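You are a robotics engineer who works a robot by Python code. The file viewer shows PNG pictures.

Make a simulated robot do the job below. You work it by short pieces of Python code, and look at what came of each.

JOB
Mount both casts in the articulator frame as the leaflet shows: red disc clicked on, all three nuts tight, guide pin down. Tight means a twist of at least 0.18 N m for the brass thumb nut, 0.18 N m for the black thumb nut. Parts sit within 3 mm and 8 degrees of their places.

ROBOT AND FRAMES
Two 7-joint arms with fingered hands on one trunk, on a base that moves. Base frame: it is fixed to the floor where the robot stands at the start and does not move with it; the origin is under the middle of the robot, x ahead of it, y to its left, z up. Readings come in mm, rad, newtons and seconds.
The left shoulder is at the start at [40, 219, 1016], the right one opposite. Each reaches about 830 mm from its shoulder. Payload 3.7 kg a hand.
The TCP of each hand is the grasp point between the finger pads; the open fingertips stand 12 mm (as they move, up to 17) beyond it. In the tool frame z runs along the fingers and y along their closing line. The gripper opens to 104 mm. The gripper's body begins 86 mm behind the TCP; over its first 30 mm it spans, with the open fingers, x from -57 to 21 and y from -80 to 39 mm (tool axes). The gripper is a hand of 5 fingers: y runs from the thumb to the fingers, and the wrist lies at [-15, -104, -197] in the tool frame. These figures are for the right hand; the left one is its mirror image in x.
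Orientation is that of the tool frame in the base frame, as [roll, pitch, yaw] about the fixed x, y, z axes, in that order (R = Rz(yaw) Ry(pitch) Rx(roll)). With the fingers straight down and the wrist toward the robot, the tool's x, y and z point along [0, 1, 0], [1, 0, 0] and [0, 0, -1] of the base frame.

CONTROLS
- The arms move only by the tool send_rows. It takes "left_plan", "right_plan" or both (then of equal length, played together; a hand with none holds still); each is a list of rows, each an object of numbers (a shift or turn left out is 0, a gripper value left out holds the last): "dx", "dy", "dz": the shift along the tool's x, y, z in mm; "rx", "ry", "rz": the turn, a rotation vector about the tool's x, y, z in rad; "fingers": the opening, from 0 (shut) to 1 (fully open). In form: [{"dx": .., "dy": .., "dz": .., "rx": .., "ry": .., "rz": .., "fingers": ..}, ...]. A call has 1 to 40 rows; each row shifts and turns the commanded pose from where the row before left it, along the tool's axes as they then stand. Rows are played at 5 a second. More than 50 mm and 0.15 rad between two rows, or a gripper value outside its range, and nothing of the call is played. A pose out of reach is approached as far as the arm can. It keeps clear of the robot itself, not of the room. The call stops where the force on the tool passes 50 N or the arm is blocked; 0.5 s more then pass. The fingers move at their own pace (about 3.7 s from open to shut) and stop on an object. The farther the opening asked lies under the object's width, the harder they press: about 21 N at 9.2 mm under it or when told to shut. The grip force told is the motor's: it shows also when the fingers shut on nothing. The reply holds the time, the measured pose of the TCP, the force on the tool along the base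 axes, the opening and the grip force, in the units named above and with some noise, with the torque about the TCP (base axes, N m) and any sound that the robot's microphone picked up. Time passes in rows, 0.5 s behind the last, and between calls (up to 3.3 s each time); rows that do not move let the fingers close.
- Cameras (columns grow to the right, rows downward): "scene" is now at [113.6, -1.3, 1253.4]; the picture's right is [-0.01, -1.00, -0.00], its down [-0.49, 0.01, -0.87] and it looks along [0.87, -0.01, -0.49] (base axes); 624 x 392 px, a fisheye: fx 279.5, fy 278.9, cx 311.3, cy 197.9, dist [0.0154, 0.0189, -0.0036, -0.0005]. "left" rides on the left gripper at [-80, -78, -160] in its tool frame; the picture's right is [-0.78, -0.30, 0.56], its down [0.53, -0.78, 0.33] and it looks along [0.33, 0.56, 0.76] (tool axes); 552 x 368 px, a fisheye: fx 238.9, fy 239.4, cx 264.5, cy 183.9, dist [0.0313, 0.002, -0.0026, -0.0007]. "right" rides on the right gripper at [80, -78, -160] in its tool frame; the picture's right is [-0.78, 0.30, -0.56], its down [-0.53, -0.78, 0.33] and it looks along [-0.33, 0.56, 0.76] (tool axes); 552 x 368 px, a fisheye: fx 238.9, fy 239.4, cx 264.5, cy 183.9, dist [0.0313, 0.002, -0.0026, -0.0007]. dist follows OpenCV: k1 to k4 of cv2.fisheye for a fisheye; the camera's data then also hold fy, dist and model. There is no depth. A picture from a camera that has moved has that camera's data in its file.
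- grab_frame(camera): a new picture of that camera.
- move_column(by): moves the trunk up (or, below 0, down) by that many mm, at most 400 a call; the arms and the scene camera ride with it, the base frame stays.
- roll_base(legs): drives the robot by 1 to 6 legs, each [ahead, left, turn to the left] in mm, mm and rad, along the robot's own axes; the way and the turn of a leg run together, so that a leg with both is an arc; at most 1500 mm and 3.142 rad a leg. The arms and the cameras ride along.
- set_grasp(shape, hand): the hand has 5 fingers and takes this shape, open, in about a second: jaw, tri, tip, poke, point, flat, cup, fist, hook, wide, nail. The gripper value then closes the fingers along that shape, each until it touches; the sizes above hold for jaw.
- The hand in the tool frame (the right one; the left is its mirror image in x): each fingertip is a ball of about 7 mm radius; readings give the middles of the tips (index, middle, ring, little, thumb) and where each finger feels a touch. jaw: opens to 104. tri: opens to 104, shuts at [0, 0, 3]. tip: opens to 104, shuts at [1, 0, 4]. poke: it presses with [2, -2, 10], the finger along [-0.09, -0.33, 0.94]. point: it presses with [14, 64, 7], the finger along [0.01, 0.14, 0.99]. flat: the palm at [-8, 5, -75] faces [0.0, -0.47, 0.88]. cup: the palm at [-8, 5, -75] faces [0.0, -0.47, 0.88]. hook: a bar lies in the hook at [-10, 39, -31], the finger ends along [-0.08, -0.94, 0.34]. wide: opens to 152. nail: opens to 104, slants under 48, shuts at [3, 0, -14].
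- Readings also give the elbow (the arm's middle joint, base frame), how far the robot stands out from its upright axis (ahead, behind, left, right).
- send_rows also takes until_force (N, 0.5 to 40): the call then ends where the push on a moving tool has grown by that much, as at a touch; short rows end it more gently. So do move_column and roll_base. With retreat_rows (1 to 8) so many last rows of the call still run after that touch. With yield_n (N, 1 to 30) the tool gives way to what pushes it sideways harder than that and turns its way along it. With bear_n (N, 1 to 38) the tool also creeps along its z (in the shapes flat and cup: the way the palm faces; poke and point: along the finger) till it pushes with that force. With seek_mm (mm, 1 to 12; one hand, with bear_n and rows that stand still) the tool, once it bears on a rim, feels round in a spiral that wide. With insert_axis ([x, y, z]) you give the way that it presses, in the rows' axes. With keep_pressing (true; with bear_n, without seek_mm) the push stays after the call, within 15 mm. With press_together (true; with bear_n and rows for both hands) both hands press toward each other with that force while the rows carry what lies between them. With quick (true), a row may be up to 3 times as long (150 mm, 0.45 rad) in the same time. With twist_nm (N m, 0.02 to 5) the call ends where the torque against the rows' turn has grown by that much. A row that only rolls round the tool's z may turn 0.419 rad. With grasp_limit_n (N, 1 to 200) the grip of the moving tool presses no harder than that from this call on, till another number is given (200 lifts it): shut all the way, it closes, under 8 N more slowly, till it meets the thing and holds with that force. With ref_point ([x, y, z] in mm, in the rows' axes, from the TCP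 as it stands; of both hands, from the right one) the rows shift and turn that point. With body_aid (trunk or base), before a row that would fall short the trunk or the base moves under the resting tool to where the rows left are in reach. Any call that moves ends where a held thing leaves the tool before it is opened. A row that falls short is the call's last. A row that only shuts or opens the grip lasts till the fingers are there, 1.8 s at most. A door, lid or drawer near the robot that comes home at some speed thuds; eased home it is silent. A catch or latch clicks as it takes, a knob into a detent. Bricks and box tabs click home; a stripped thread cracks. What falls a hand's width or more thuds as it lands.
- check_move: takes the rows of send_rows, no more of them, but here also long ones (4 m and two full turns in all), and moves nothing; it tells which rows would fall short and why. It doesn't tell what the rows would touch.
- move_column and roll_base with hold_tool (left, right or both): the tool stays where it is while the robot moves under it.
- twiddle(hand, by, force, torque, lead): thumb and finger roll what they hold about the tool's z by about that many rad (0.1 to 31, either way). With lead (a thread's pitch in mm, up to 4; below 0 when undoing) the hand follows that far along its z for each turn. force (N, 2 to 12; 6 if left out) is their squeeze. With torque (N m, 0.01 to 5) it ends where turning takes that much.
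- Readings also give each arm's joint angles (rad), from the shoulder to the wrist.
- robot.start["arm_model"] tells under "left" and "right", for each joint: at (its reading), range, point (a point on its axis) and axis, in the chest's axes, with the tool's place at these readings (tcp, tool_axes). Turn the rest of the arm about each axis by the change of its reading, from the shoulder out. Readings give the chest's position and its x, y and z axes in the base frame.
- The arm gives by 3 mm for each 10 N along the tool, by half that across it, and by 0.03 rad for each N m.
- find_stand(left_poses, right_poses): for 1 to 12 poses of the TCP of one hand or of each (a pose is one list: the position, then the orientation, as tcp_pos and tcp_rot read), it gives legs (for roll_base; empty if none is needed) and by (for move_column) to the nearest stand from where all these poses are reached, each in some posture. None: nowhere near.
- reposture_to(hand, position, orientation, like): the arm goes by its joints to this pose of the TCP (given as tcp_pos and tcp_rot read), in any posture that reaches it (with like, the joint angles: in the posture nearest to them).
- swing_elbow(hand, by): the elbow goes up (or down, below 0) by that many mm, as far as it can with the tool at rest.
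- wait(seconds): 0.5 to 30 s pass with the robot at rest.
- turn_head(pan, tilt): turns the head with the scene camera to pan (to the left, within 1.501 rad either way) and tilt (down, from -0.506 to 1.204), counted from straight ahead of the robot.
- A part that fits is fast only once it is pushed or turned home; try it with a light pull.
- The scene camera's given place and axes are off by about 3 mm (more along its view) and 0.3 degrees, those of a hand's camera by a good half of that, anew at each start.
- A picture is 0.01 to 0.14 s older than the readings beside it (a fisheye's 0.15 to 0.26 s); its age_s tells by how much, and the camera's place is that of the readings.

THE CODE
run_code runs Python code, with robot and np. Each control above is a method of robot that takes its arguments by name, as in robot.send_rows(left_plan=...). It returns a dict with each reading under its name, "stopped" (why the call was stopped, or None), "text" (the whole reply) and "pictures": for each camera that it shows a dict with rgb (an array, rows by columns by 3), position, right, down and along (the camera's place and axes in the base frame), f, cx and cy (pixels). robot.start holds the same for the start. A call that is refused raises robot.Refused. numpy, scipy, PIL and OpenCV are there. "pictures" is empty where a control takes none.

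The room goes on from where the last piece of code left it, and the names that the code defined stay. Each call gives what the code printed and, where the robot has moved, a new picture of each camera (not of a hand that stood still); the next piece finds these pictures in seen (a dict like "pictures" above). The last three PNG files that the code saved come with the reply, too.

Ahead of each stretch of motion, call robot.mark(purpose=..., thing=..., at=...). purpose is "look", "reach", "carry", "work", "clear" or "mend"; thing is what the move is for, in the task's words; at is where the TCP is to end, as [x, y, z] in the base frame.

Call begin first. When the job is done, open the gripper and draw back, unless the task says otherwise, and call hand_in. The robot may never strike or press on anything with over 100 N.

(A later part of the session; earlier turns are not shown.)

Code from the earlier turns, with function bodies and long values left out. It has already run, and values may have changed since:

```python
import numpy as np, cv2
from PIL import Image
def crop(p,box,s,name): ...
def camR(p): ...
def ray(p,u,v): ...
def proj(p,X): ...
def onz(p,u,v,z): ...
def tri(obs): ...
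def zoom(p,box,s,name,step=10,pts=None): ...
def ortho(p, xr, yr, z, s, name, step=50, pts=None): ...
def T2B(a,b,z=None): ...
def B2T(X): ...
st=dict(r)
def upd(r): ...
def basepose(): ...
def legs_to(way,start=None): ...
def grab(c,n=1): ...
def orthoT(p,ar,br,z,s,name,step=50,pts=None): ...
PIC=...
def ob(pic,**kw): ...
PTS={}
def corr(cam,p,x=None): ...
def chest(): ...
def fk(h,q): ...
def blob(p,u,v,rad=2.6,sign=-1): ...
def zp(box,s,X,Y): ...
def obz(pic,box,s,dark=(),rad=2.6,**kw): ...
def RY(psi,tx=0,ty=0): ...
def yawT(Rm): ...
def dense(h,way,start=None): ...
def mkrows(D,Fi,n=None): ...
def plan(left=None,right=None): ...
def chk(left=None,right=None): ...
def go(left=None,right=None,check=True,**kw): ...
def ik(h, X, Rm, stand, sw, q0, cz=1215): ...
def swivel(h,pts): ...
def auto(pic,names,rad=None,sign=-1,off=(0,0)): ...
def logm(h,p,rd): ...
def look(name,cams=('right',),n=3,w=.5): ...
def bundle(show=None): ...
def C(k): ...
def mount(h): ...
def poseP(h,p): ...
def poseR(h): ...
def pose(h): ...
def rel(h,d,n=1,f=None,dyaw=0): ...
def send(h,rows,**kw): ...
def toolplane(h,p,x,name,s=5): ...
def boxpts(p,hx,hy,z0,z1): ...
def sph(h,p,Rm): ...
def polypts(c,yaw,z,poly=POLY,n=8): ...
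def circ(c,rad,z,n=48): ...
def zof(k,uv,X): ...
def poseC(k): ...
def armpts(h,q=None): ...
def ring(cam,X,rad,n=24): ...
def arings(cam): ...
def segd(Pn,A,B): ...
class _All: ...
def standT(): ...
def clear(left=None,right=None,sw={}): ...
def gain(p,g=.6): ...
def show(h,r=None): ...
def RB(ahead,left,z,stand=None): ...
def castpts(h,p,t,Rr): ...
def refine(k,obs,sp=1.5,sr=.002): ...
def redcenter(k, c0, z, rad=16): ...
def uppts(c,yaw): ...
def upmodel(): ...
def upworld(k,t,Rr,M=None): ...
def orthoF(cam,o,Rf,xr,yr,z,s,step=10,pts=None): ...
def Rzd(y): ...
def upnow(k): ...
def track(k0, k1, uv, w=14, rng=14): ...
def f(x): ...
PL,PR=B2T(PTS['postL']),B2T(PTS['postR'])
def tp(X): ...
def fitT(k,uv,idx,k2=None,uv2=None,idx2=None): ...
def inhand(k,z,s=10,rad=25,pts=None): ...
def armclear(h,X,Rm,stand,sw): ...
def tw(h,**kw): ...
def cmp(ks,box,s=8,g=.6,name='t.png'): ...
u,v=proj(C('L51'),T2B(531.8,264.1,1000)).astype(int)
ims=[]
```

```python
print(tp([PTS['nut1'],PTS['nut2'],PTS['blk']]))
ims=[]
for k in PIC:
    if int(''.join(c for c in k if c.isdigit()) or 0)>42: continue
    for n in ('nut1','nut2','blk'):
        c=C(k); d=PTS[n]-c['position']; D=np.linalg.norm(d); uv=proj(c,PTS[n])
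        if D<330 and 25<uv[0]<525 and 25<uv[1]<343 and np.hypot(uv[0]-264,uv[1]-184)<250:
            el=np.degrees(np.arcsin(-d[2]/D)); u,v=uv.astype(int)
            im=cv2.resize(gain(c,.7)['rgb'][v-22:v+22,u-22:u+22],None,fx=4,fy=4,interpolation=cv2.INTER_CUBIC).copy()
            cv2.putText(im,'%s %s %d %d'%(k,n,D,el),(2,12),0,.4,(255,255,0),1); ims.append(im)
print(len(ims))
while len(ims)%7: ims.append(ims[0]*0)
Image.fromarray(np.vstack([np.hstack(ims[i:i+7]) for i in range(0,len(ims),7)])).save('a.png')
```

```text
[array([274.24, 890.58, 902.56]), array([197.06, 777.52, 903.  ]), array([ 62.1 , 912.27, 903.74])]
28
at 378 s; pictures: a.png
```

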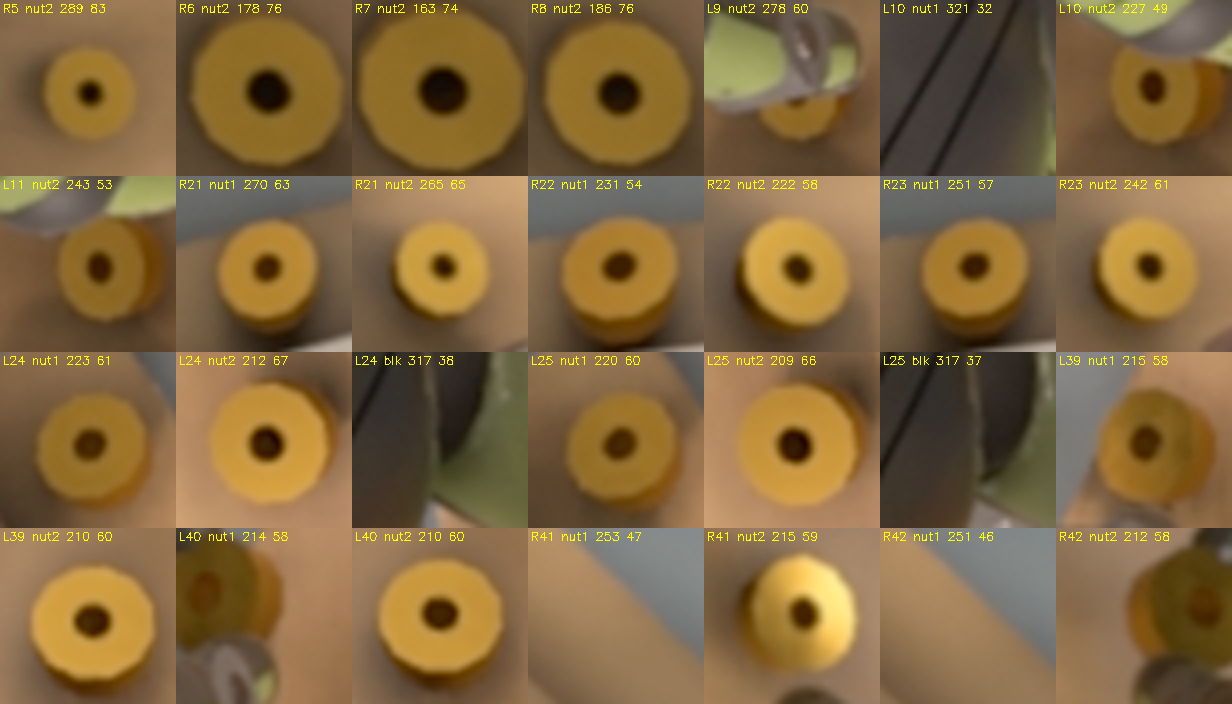

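```python
def topc(k,z,guess,s=12,rad=9,name='t.png',g=.6):
    im=orthoT(gain(C(k),g),(guess[0]-18,guess[0]+18),(guess[1]-18,guess[1]+18),z,s,None,step=5,pts=[(guess[0]+r*np.cos(t),guess[1]+r*np.sin(t)) for t in np.arange(16)*np.pi/8 for r in (3.8,12.6)])
    return im
cam=B2T(C('R53')['position']); g=np.array([534.6,270.8,996.4]); N1=cam+(g-cam)*(cam[2]-1010.5)/(cam[2]-996.4); print(N1)
p=B2T(poseC('R53')[0]); print(p)
d=np.r_[N1[:2]-p[:2],1010.9-p[2]]; print(d)
Rm=pose('right')[1]
rows=rel('right',[0,0,2.0],1,f=.36)+rel('right',d-[0,0,2.0],4,f=.36,dyaw=25)
print(robot.check_move(right_plan=rows)['text'])
robot.mark(purpose="mend",thing="brass thumb nut on the far post",at=[float(x) for x in T2B(N1[0],N1[1],1011)])
r=send('right',rows)
look('54',('right',))
print(B2T(poseC('R54')[0]))
Image.fromarray(np.hstack([topc('R53',1010.5,N1),topc('R54',1010.5,N1)])).save('a.png')
```

```text
[ 525.86  272.88 1010.5 ]
[ 533.25  262.62 1008.85]
[-7.4  10.25  2.05]
every row is in reach
right fingertips at the last pose, as now bent (base frame): [[785.0, 31.0, 1006.0], [764.0, 15.0, 1060.0], [766.0, -2.0, 1068.0], [770.0, -13.0, 1074.0], [743.0, 16.0, 1007.0]]
right T [ 526.81  272.48 1009.98] read [ 526.83  270.79 1009.  ] yaw 54.68 tilt [ 0.57 -0.52] F [-0.16 -0.12 -0.1 ] M [-0.02  0.01  0.01] open 36.4 grip 0.0 
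   q [1.7, 0.183, -1.874, 0.998, -1.916, 1.134, -1.918] elbow [ 580.  -94. 1252.]
   stopped: None t 379.1 {"right joints allow a turn about the tool's z of": [0.698, -0.698], 'stops so far': 1}
[ 526.29  272.51 1010.  ]
at 380 s; pictures: scene, right, a.png
```

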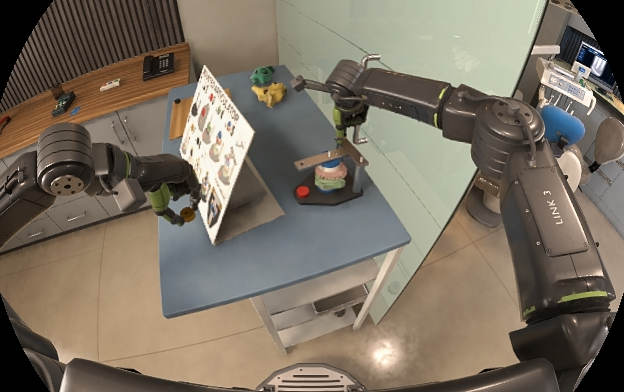

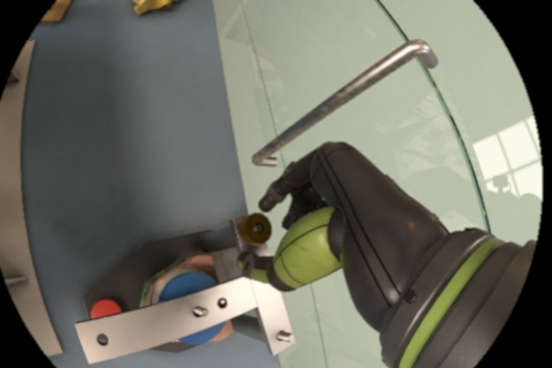

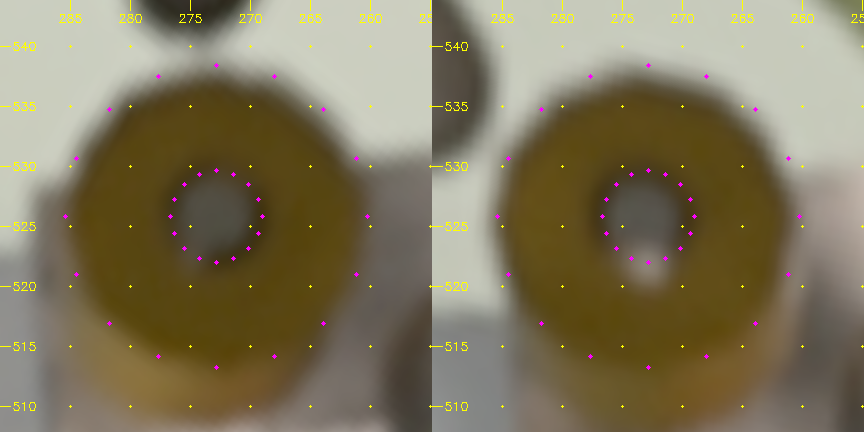

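```python
robot.mark(purpose="work",thing="brass thumb nut on the far post",at=[float(x) for x in T2B(N1[0],N1[1],1010)])
r=send('right',[dict(fingers=0.0),dict()],grasp_limit_n=22); print(st['right_fingertips'])
F=np.array(st['right_wrist_force'])
if np.linalg.norm(F)<5:
    r=send('right',[dict(rz=0.04)]*12,twist_nm=0.25,ref_point=[1,0,0]); print(st['right_fingertips'])
look('55',('right','scene'),w=0)
cmp(('R54','R55'),(220,195,290,265),name='a.png')
cmp(('S53','S55'),(285,115,385,215),6,.7,'b.png')
```

```text
right T [ 527.07  272.56 1010.  ] read [ 527.07  270.97 1009.  ] yaw 54.46 tilt [ 0.43 -0.41] F [ 0.7  -0.12 -0.1 ] M [ 0.11 -0.05 -0.04] open 17.7 grip 21.1 
   q [1.7, 0.185, -1.876, 1.002, -1.92, 1.133, -1.911] elbow [ 576.  -95. 1252.]
   stopped: None t 381.3 {'right_mean force': [0.84, -0.01, 0.0], 'right_touch': [[0.6, 12.4, 5.3], None, None, None, [-0.6, -13.4, 2.7]], "right joints allow a turn about the tool's z of": [0.698, -0.698], 'stops so far': 1}
[[0.1, 14.7, 4.3], [-9.2, -3.0, -55.2], [-24.2, -7.5, -62.4], [-35.8, -8.0, -68.3], [1.0, -18.3, 3.3]]
right T [ 525.56  272.37 1009.76] read [ 526.46  271.14 1008.5 ] yaw 28.46 tilt [ 0.02 -0.63] F [1.67 0.58 2.  ] M [ 0.05 -0.    0.26] open 16.0 grip 20.8 
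   q [1.674, -0.007, -1.902, 0.737, -1.908, 1.377, -1.606] elbow [ 520.  -71. 1243.]
   stopped: stopped in row 12 (right hand): the torque grew by the amount asked; the commanded pose is now the measured one t 385.5 {'right_touch': [[0.8, 11.5, 4.1], None, None, None, [-0.7, -13.3, 2.8]], "right joints allow a turn about the tool's z of": [0.175, -1.222], 'stops so far': 1}
[[2.0, 15.6, 3.7], [-9.3, -1.8, -59.5], [-24.7, -4.4, -65.8], [-37.2, -5.1, -71.3], [-1.3, -17.8, 0.9]]
at 385 s; pictures: scene, right, a.png, b.png
```

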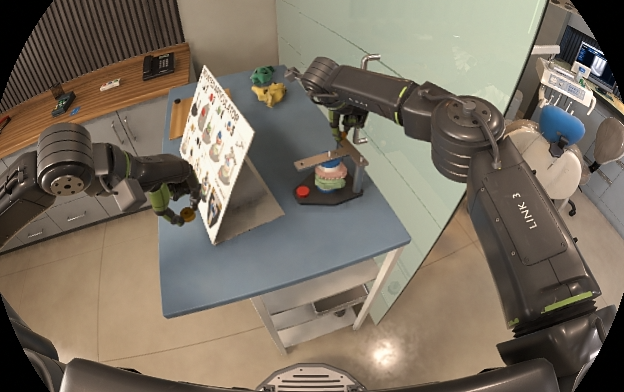

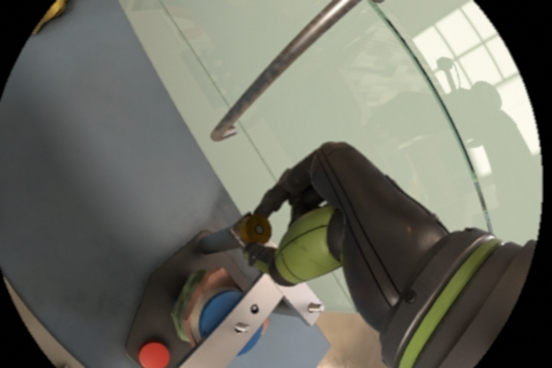

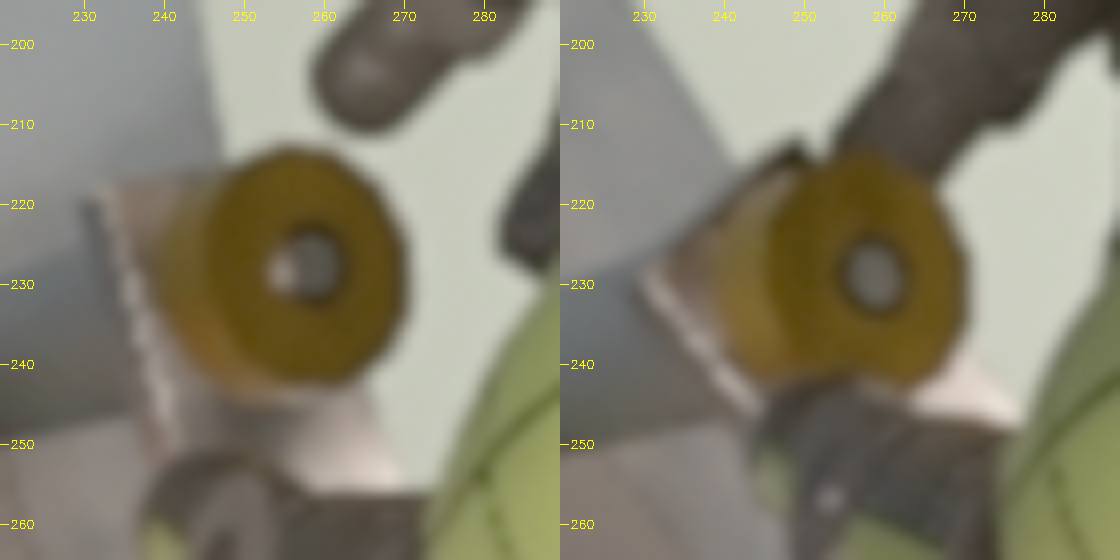

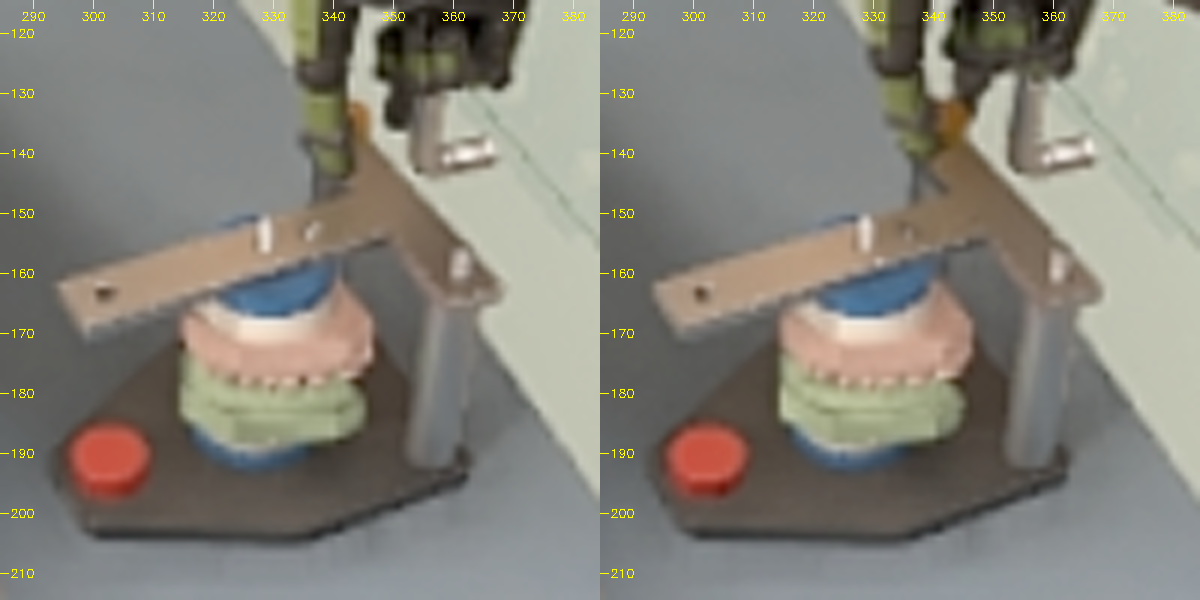

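```python
def framepts(far,ang):
    c,s=np.cos(np.radians(ang)),np.sin(np.radians(ang)); Rz=np.array([[c,-s],[s,c]])
    old=dict(far=(531.8,264.1),near=(531.3,167.9),mid=(469.6,215.9),nose=(399.5,216.1),pin=(489.6,215.9))
    return {k:np.array(far[:2])+Rz@(np.array(v)-old['far']) for k,v in old.items()}
FP=framepts((525.3,273.2),5.3); print(FP)
orthoT(gain(C('R54'),.9),(375,565),(150,300),996.4,6,'a.png',step=20,pts=list(FP.values()))
print(standT())
```

```text
{'far': array([525.3, 273.2]), 'near': array([533.69, 177.37]), 'mid': array([467.82, 219.46]), 'nose': array([398.  , 213.18]), 'pin': array([487.73, 221.31])}
(np.float64(216.16767002402733), np.float64(-335.95323846687836), np.float64(69.63369303077089))
at 385 s; pictures: a.png
```

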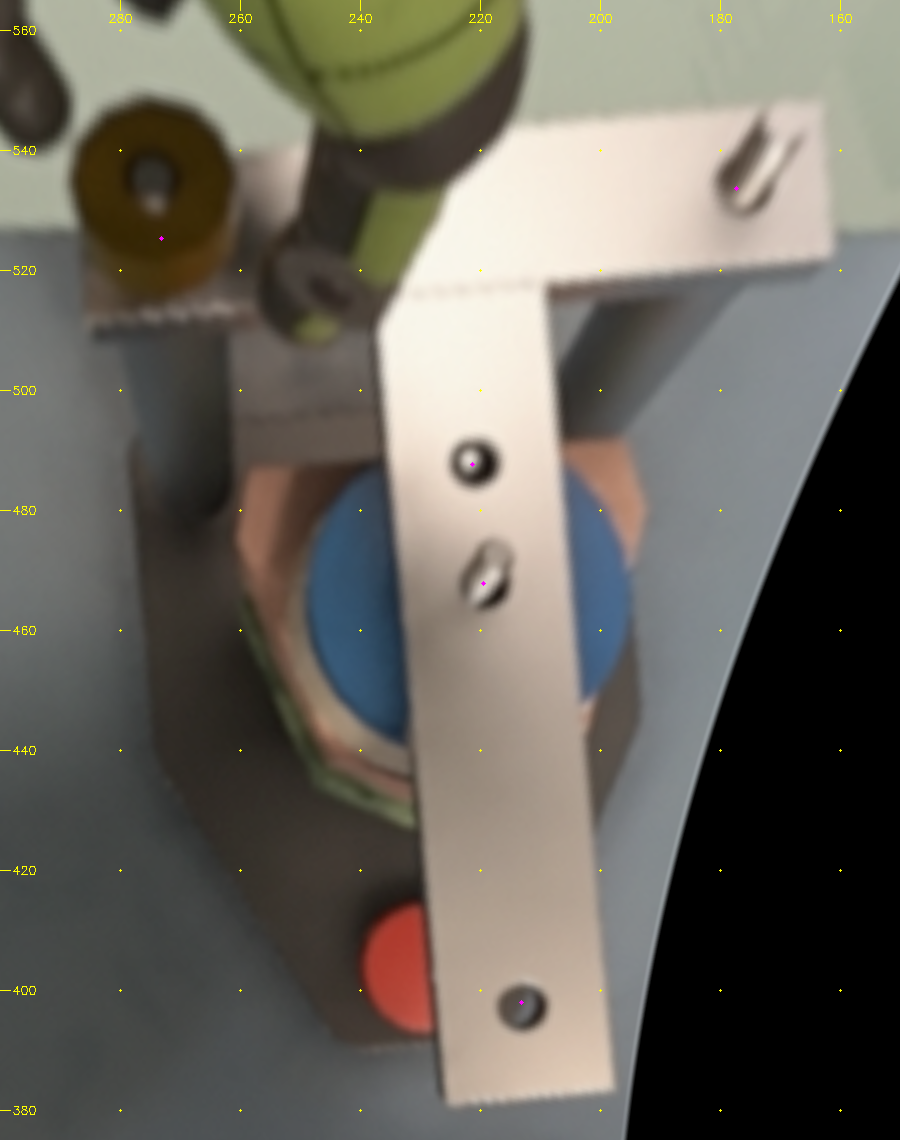

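```python
look('56',('left',),n=5,w=0)
th=np.arange(24)*2*np.pi/24
def nutov(k,c,zt,r=12.1,hh=10,box=None,s=10):
    p0,Rm=poseC(k)
    pts=np.vstack([p0+(Rm@np.array([c[0]+rr*np.cos(th),c[1]+rr*np.sin(th),np.full(24,z)])).T for rr,z in ((r,zt),(r,zt+hh),(3.8,zt))])
    uv=proj(C(k),pts); u,v=uv.mean(0).astype(int)
    zoom(gain(PIC[k][1],.6),box or (u-30,v-30,u+30,v+30),s,'t.png',pts=uv); return np.array(Image.open('t.png'))
Lk=[k for k in PIC if k[0]=='L']; print(Lk[-6:])
Image.fromarray(np.hstack([nutov('L46',(-1.5,.7),-1),nutov('L56',(-1.5,.7),-1)])).save('t.png')
pr=B2T(pose('right')[0]); hd=standT()[2]
near=FP['near']
RW=[(pr+[0,0,30],RY(32),90),((530,200,1075),RY(55),200),(RB(365,-265,1100),RY(hd+20),250)]
LW=[((250,48,1095),RY(44),110),((350,55,1075),RY(46),130),((490,145,1055),RY(50),150),((near[0],near[1],1036),RY(50),80)]
clear(LW,RW); chk(LW,RW)
```

```text
['L44', 'L45', 'L46', 'L51', 'L53', 'L56']
clearance {'left-leaf': (52, 0.41), 'left-glass': (95, 1.0), 'right-leaf': (118, 0.03), 'right-glass': (31, 0.87), 'hh': (-13, 0.69)} swivel {'left': 82, 'right': 110}
21 rows: ['every row is in reach']
at 385 s; pictures: scene, t.png
```

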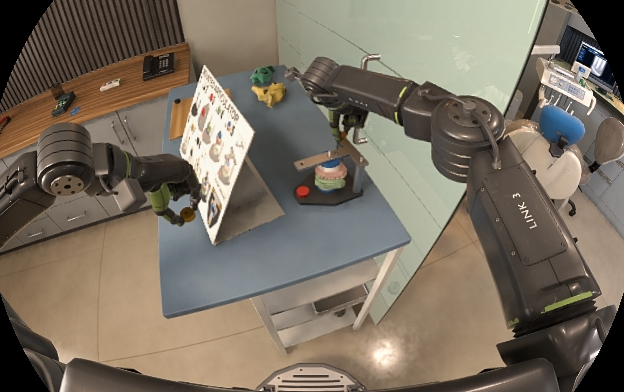

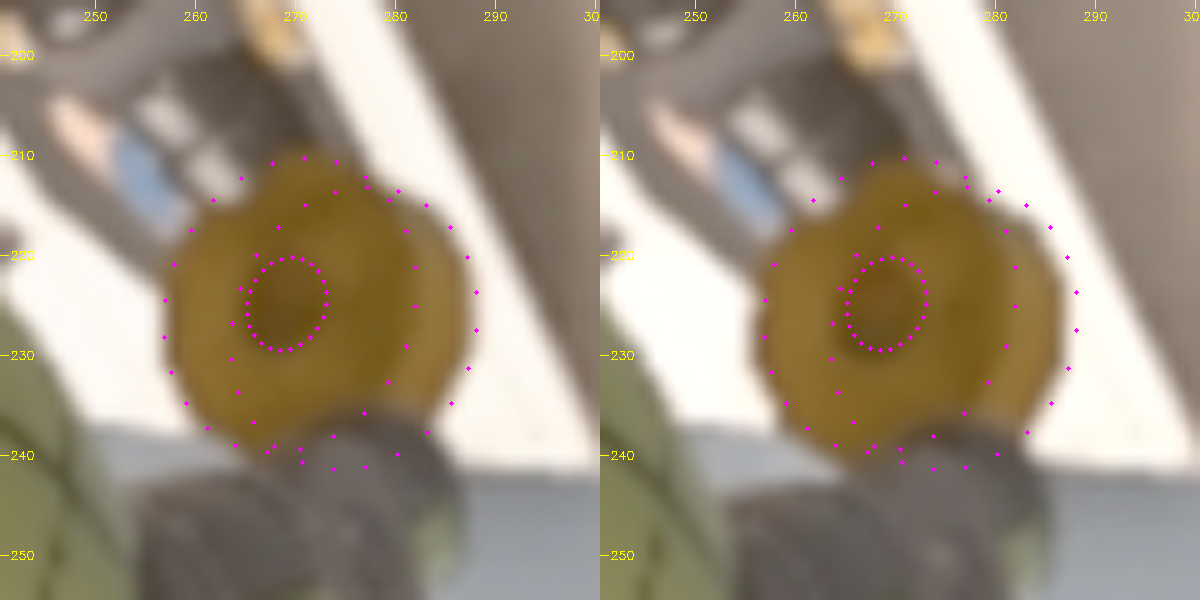

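```python
pl=B2T(pose('left')[0]); park=RB(355,-255,1100)
RW=[(pr+[0,0,30],RY(32),90),((525,200,1075),RY(52),200),(park,RY(hd+20),250),(park+[0,0,.01],RY(hd+20),.005)]
LW=[(pl+[0,0,.01],None,.0125),((250,48,1095),RY(44),110),((350,55,1075),RY(46),130),((490,145,1055),RY(50),170),((near[0],near[1],1036),RY(50),80)]
c=clear(LW,RW); ok=chk(LW,RW)
if c>25 and ok:
    robot.mark(purpose="clear",thing="brass thumb nut on the far post",at=[float(x) for x in T2B(*park)])
    r=send('right',[dict(fingers=0.36)])
    pr=B2T(pose('right')[0]); pl=B2T(pose('left')[0]); RW[0]=(pr+[0,0,30],RY(32),90); LW[0]=(pl+[0,0,.01],None,.0125)
    robot.mark(purpose="carry",thing="second brass thumb nut to the near post",at=[float(x) for x in T2B(near[0],near[1],1014)])
    r=go(LW,RW)
    look('57',('left','right','scene'))
    u,v=proj(C('R57'),T2B(near[0],near[1],1020)).astype(int); print(u,v)
    zoom(gain(R57,.7),(u-40,max(0,v-35),u+40,v+35),10,'a.png')
    orthoT(gain(C('L57'),.9),(375,575),(140,300),996.4,5,'b.png',step=20,pts=list(FP.values()))
```

```text
clearance {'left-leaf': (52, 0.51), 'left-glass': (95, 1.0), 'right-leaf': (118, 0.0), 'right-glass': (44, 0.49), 'hh': (88, 0.85)} swivel {'left': 82, 'right': 110}
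24 rows: ['every row is in reach']
right T [ 525.33  272.   1009.74] read [ 526.18  272.05 1009.1 ] yaw 28.01 tilt [ 0.1  -0.76] F [-0.38 -0.15  0.4 ] M [-0.04 -0.    0.01] open 40.0 grip 0.0 
   q [1.672, -0.01, -1.902, 0.73, -1.906, 1.381, -1.604] elbow [ 521.  -71. 1245.]
   stopped: None t 386.8 {'right_mean force': [0.66, 0.02, 0.39], "right joints allow a turn about the tool's z of": [0.175, -1.222], 'stops so far': 1}
left T [ 535.04  177.73 1033.85] read [ 534.85  175.93 1033.7 ] yaw 50.22 tilt [0.05 0.16] F [-0.16 -0.98  0.2 ] M [ 0.    0.01 -0.01] open 21.9 grip 12.2 
   q [1.546, -0.051, -1.471, 1.089, 1.023, -1.204, 0.866] elbow [ 165.   60. 1211.]
   stopped: None t 392.7 {'left_touch': [[-0.3, 12.2, 3.0], None, None, None, [0.1, -11.9, 3.1]], "left joints allow a turn about the tool's z of": [1.047, -0.873], 'stops so far': 1}
right T [ 579.84  -91.58 1096.48] read [ 579.93  -92.5  1097.6 ] yaw 89.53 tilt [-0.21  0.07] F [ 0.14 -0.02 -0.5 ] M [-0.01 -0.02  0.01] open 39.6 grip 0.0 
   q [2.115, 1.478, -1.782, 2.438, -1.679, 1.223, -2.473] elbow [ 744. -442. 1240.]
   stopped: None t 392.7 {"right joints allow a turn about the tool's z of": [0.349, -0.349], 'stops so far': 1}
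261 81
at 393 s; pictures: scene, right, left, a.png, b.png
```

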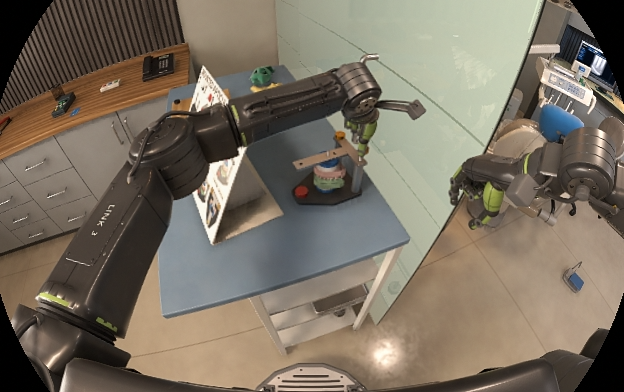

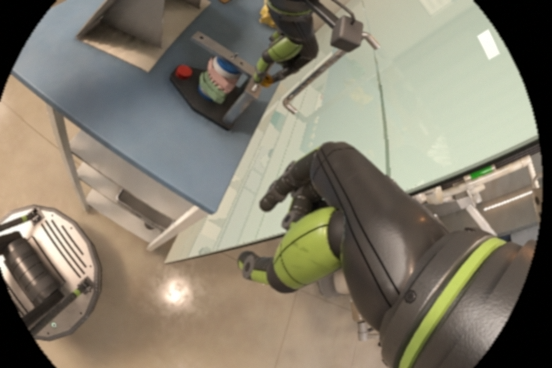

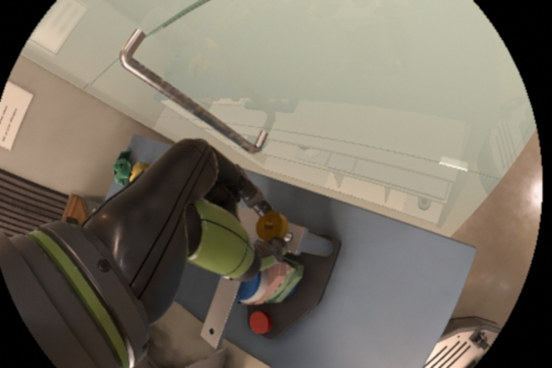

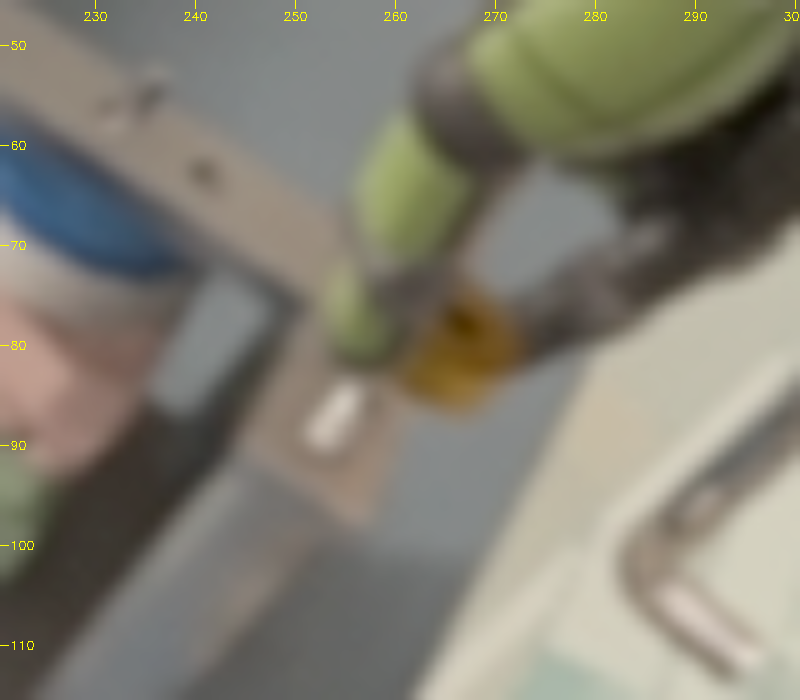

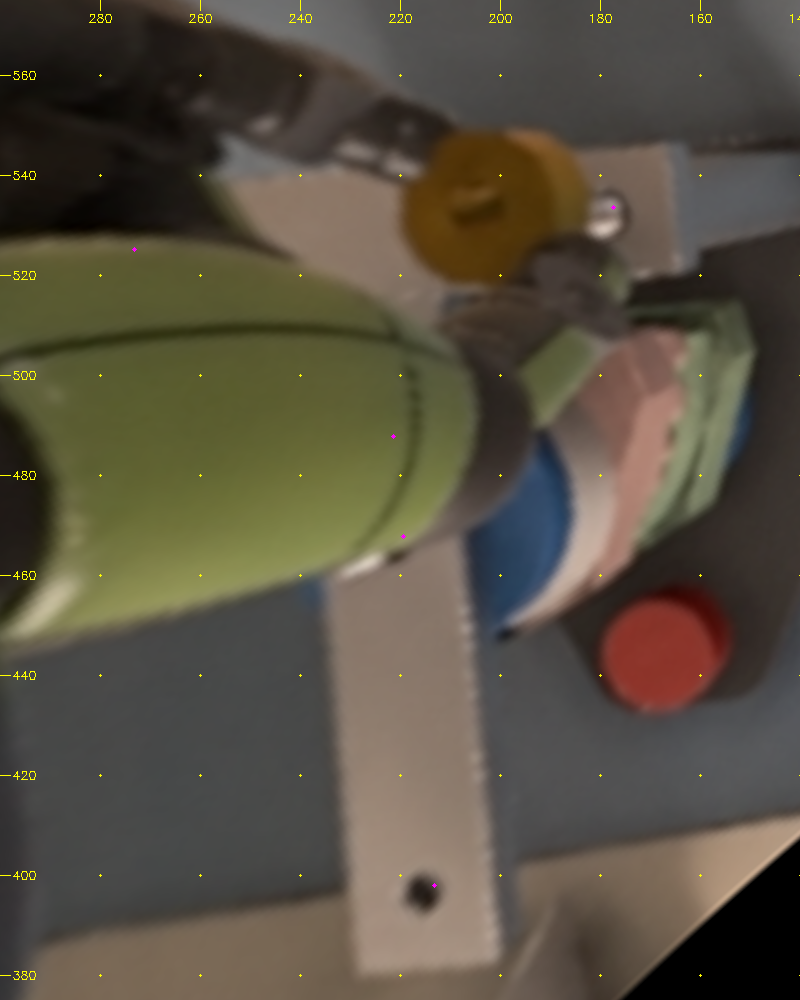

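```python
p0,Rm=poseC('L57'); nc=B2T(p0+Rm@np.array([-.6,.2,-1.5])); print(B2T(p0),nc)
S2=np.array([532.3,178.8])
a=topc('L57',996.4,S2,g=.9); b=topc('L57',nc[2],nc)
Image.fromarray(np.hstack([a,b])).save('a.png')
pts=np.vstack([[T2B(S2[0],S2[1],z) for z in np.arange(930,1041,10)],circ(nc,12.1,nc[2],16),circ(nc,12.1,nc[2]-10,16)])
zoom(gain(R57,.7),(225,60,285,115),14,'b.png',pts=proj(C('R57'),pts))
u,v=proj(C('S57'),T2B(525.3,273.2,1000)).astype(int); zoom(gain(S57,.7),(u-25,v-20,u+35,v+35),14,'c.png')
```

```text
[ 535.17  177.58 1033.96] [ 535.77  177.35 1035.46]
at 393 s; pictures: a.png, b.png, c.png
```

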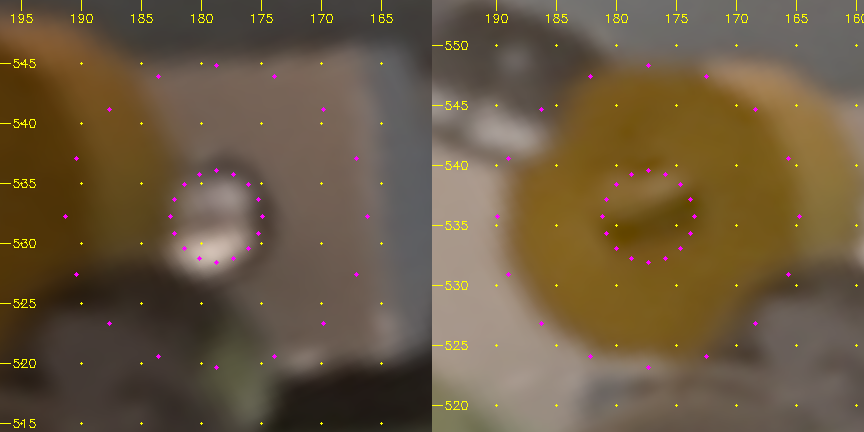

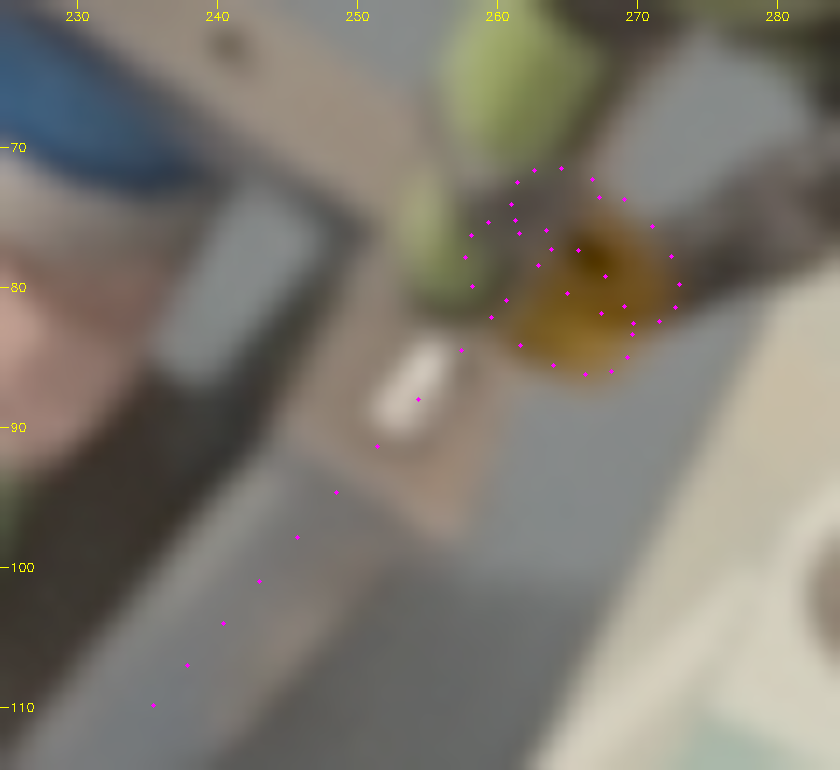

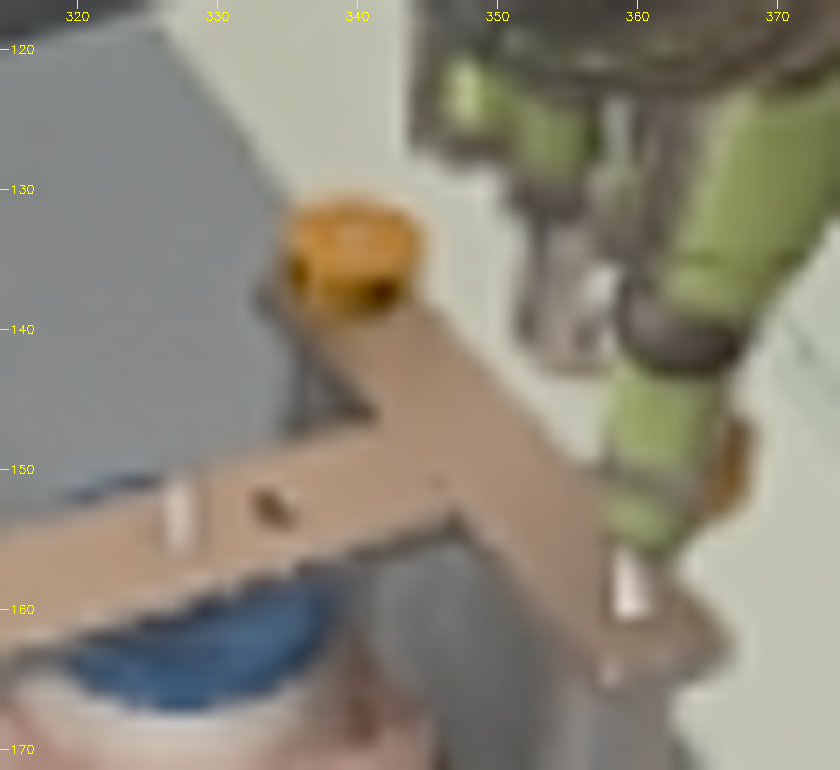

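```python
r=send('left',rel('left',[-4.0,1.5,-6],2))
look('58',('left','right'))
p0,Rm=poseC('L58'); nc=B2T(p0+Rm@np.array([-.9,.1,-1.5])); print(B2T(p0),nc)
ims=[orthoT(gain(C(k),.9),(375,555),(155,245),996.4,6,None,step=10) for k in ('L57','L58')]
Image.fromarray(np.hstack(ims)).save('a.png')
pts=np.vstack([[T2B(531.8,178.6,z) for z in np.arange(930,1041,10)],circ(nc,12.1,nc[2],16),circ(nc,12.1,nc[2]-10,16)])
zoom(gain(R58,.7),(225,60,285,115),14,'b.png',pts=proj(C('R58'),pts))
def shiftT(k1,k2,ar,br,z=996.4,s=6):
    A=[cv2.cvtColor(orthoT(C(k),ar,br,z,s,None,step=10000),cv2.COLOR_RGB2GRAY).astype(np.float32) for k in (k1,k2)]
    W=np.eye(2,3,dtype=np.float32); cc,W=cv2.findTransformECC(A[0],A[1],W,cv2.MOTION_TRANSLATION,(3,200,1e-6),None,5)
    return -W[1,2]/s,-W[0,2]/s,cc
print(shiftT('L57','L58',(386,408),(205,226)))
```

```text
left T [ 530.18  178.18 1030.17] read [ 529.58  177.45 1030.  ] yaw 50.23 tilt [-0.08  0.19] F [-0.35 -0.37 -0.4 ] M [ 0.05 -0.02 -0.01] open 21.9 grip 11.8 
   q [1.538, -0.03, -1.475, 1.117, 1.012, -1.203, 0.874] elbow [ 161.   61. 1211.]
   stopped: None t 394.7 {'left_touch': [[-0.4, 11.5, 3.4], None, None, None, [-0.8, -12.0, 3.2]], "left joints allow a turn about the tool's z of": [1.047, -0.873], 'stops so far': 1}
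[ 530.1   177.   1028.62] [ 530.86  176.5  1030.11]
(np.float32(0.5219808), np.float32(-2.3291183), 0.992293951361228)
at 395 s; pictures: scene, left, a.png, b.png
```

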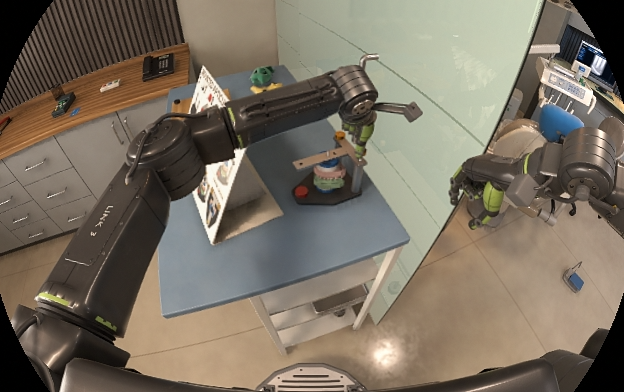

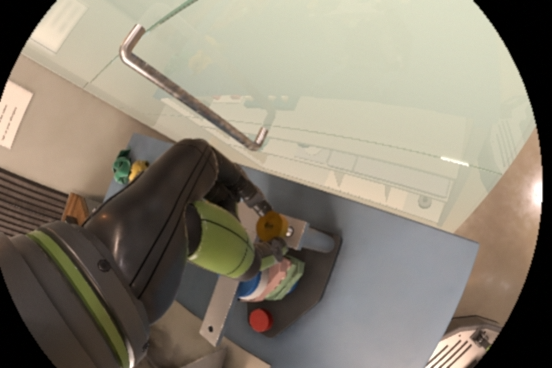

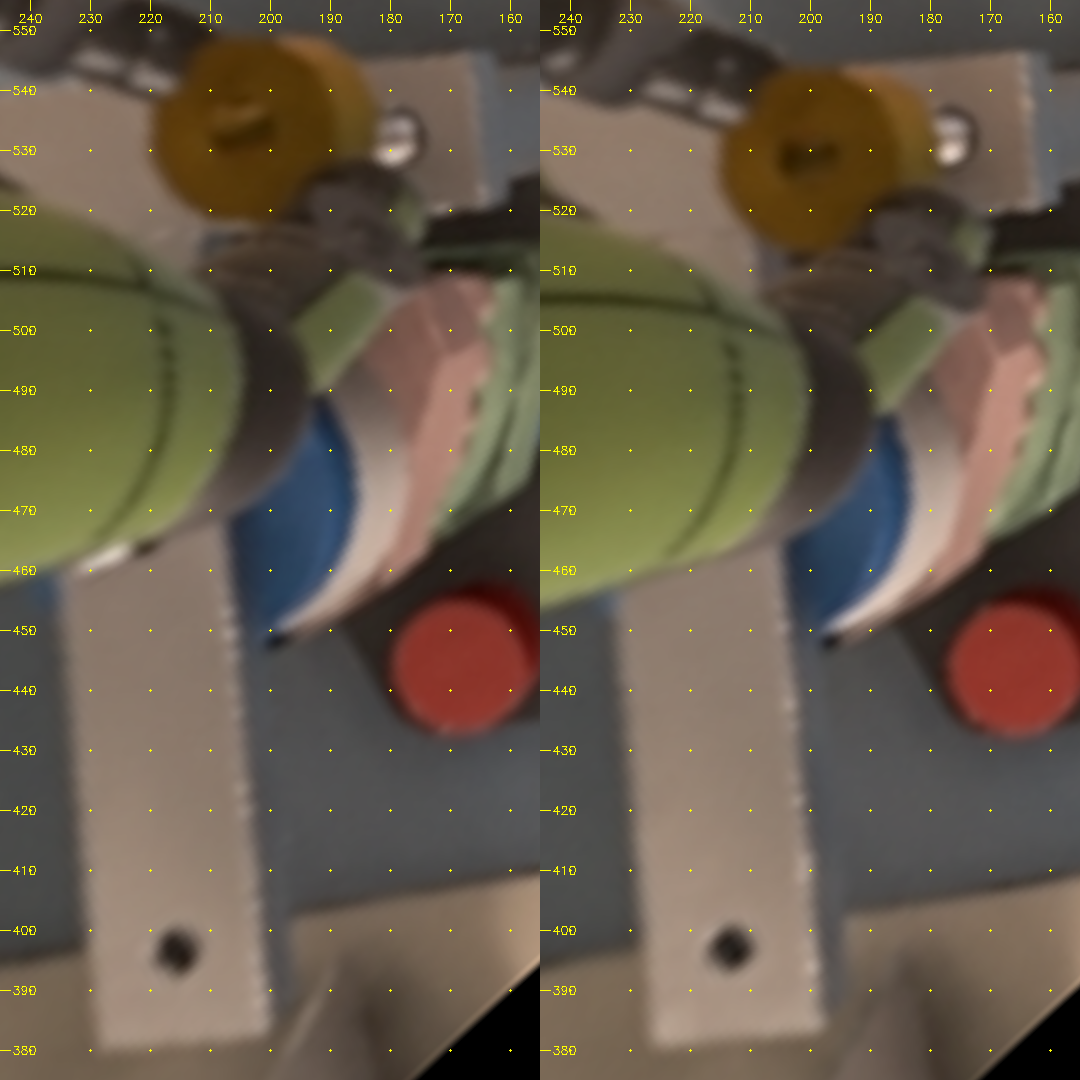

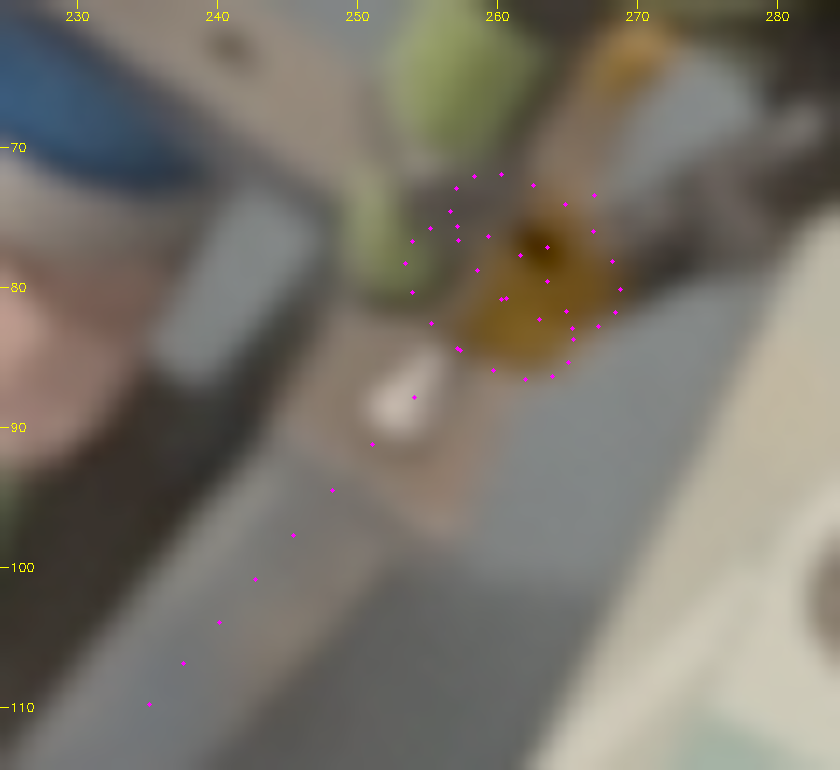

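```python
rows=rel('left',[1.0,0,-2],1)+rel('left',[0,0,-16.5],11)
r=send('left',rows,until_force=3); print(st['left_fingertips'])
look('59',('left','right'),w=0)
cmp(('L58','L59'),(240,195,310,265),name='a.png')
zoom(gain(R59,.7),(225,60,285,115),14,'b.png')
```

```text
left T [ 531.45  178.28 1012.42] read [ 532.3   177.43 1014.  ] yaw 50.22 tilt [0.06 0.14] F [ 0.07  0.42 -0.5 ] M [0.   0.   0.01] open 22.1 grip 11.7 
   q [1.51, -0.037, -1.484, 1.103, 0.99, -1.182, 0.878] elbow [ 159.   61. 1199.]
   stopped: stopped in row 12 (left hand): the force on the tool changed by as much as was asked; the commanded pose now lies on the row's line, as far along as the tool got t 398.3 {'left_touch': [[-0.1, 11.6, 2.8], None, None, None, [-0.5, -12.1, 1.8]], "left joints allow a turn about the tool's z of": [1.047, -0.873], 'stops so far': 1}
[[-0.1, 17.4, 2.6], [8.0, -1.9, -58.9], [24.7, -4.6, -66.4], [37.6, -5.2, -71.0], [0.0, -17.1, 2.3]]
at 398 s; pictures: scene, left, a.png, b.png
```

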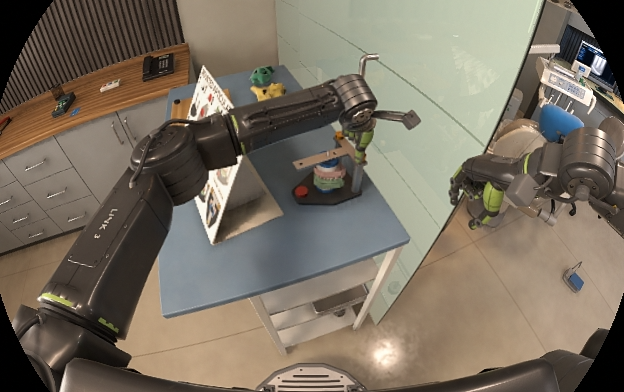

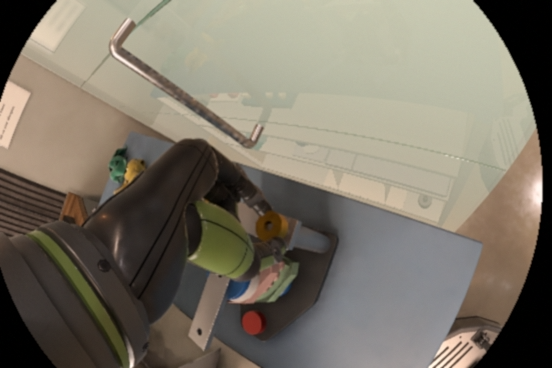

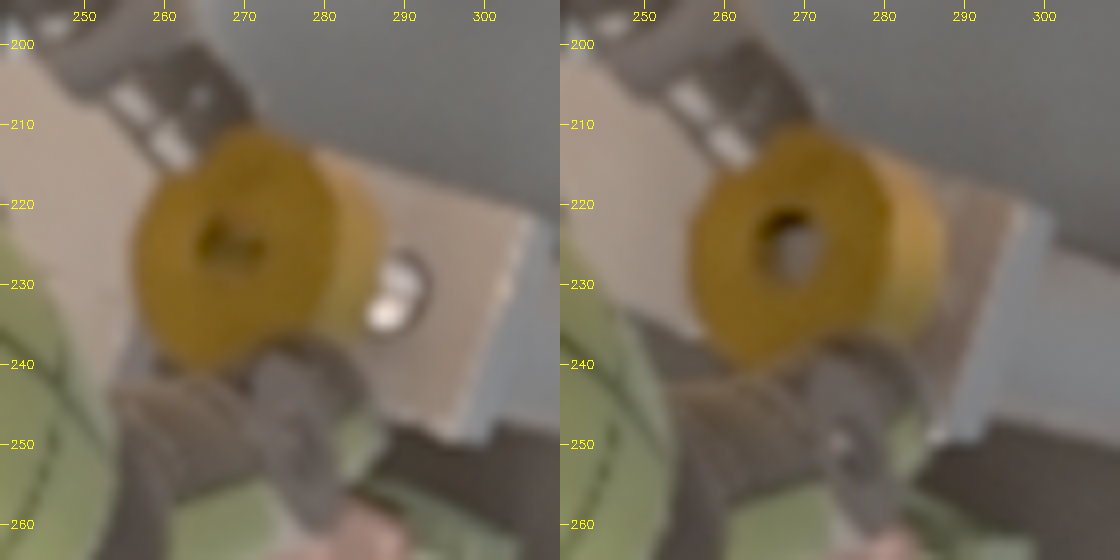

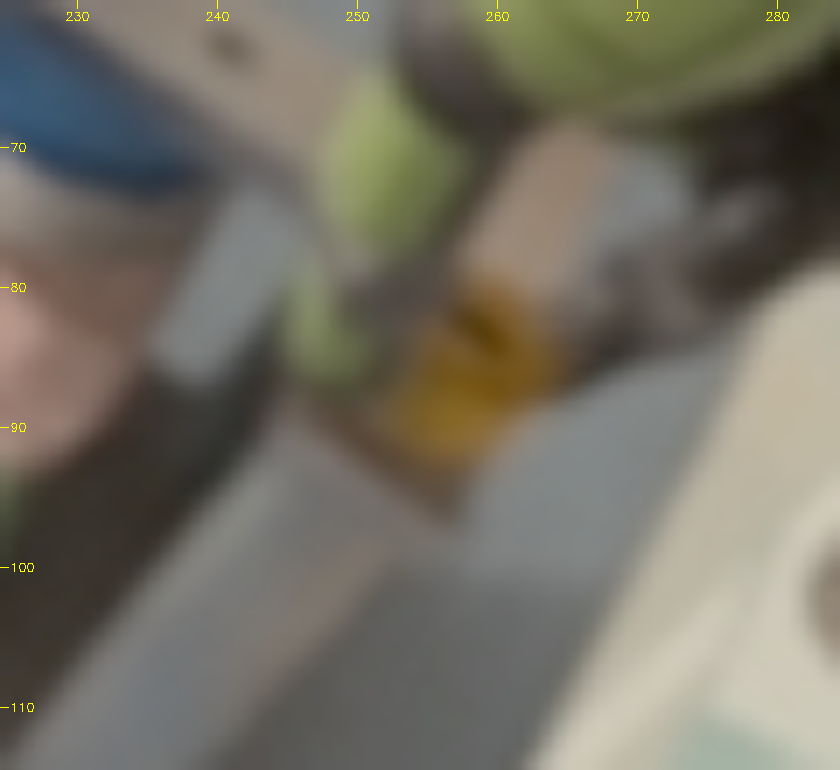

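```python
p=B2T(pose('left')[0])
robot.mark(purpose="work",thing="brass thumb nut on the near post",at=[float(x) for x in T2B(p[0],p[1],1010)])
r=tw('left',by=14,force=6,torque=0.08,lead=1.0)
look('60',('left','right','scene'),w=0)
ims=[]
for k in ('L59','L60'):
    ims.append(orthoT(gain(C(k),.6),(505,555),(155,210),996.4,10,None,step=5)); print(B2T(C(k)['position']))
Image.fromarray(np.hstack(ims)).save('a.png')
```

```text
left T [ 531.36  178.1  1010.94] read [ 531.52  176.62 1013.  ] yaw 50.08 tilt [0.12 0.22] F [1.46 0.19 0.4 ] M [-0.02 -0.    0.  ] open 31.4 grip 0.1 
   q [1.504, -0.035, -1.485, 1.107, 0.986, -1.178, 0.881] elbow [ 161.   59. 1200.]
   stopped: None t 446.0 {'stops so far': 1, 'fingers rolled': 13.98, 'strokes': 24}
['time: 446.0', 'left_wrist_force: [1.3, -0.7, 0.4]', 'left_torque: [-0.02, 0.01, 0.0]', 'left_opening: 31.4', 'left_grasp_force: 0.1', 'left_shape: tip', 'left_fingertips: [[-0.8, 21.3, 3.6], [8.5, -2.5, -51.2], [25.8, -6.0, -59.1], [36.3, -7.5, -65.3], [1.6, -22.7, 2.1]]', 'stops so far: 1', 'fingers rolled: 13.98', 'strokes: 24']
[ 543.06   67.18 1171.81]
[ 542.95   66.99 1170.31]
at 446 s; pictures: scene, left, a.png
```

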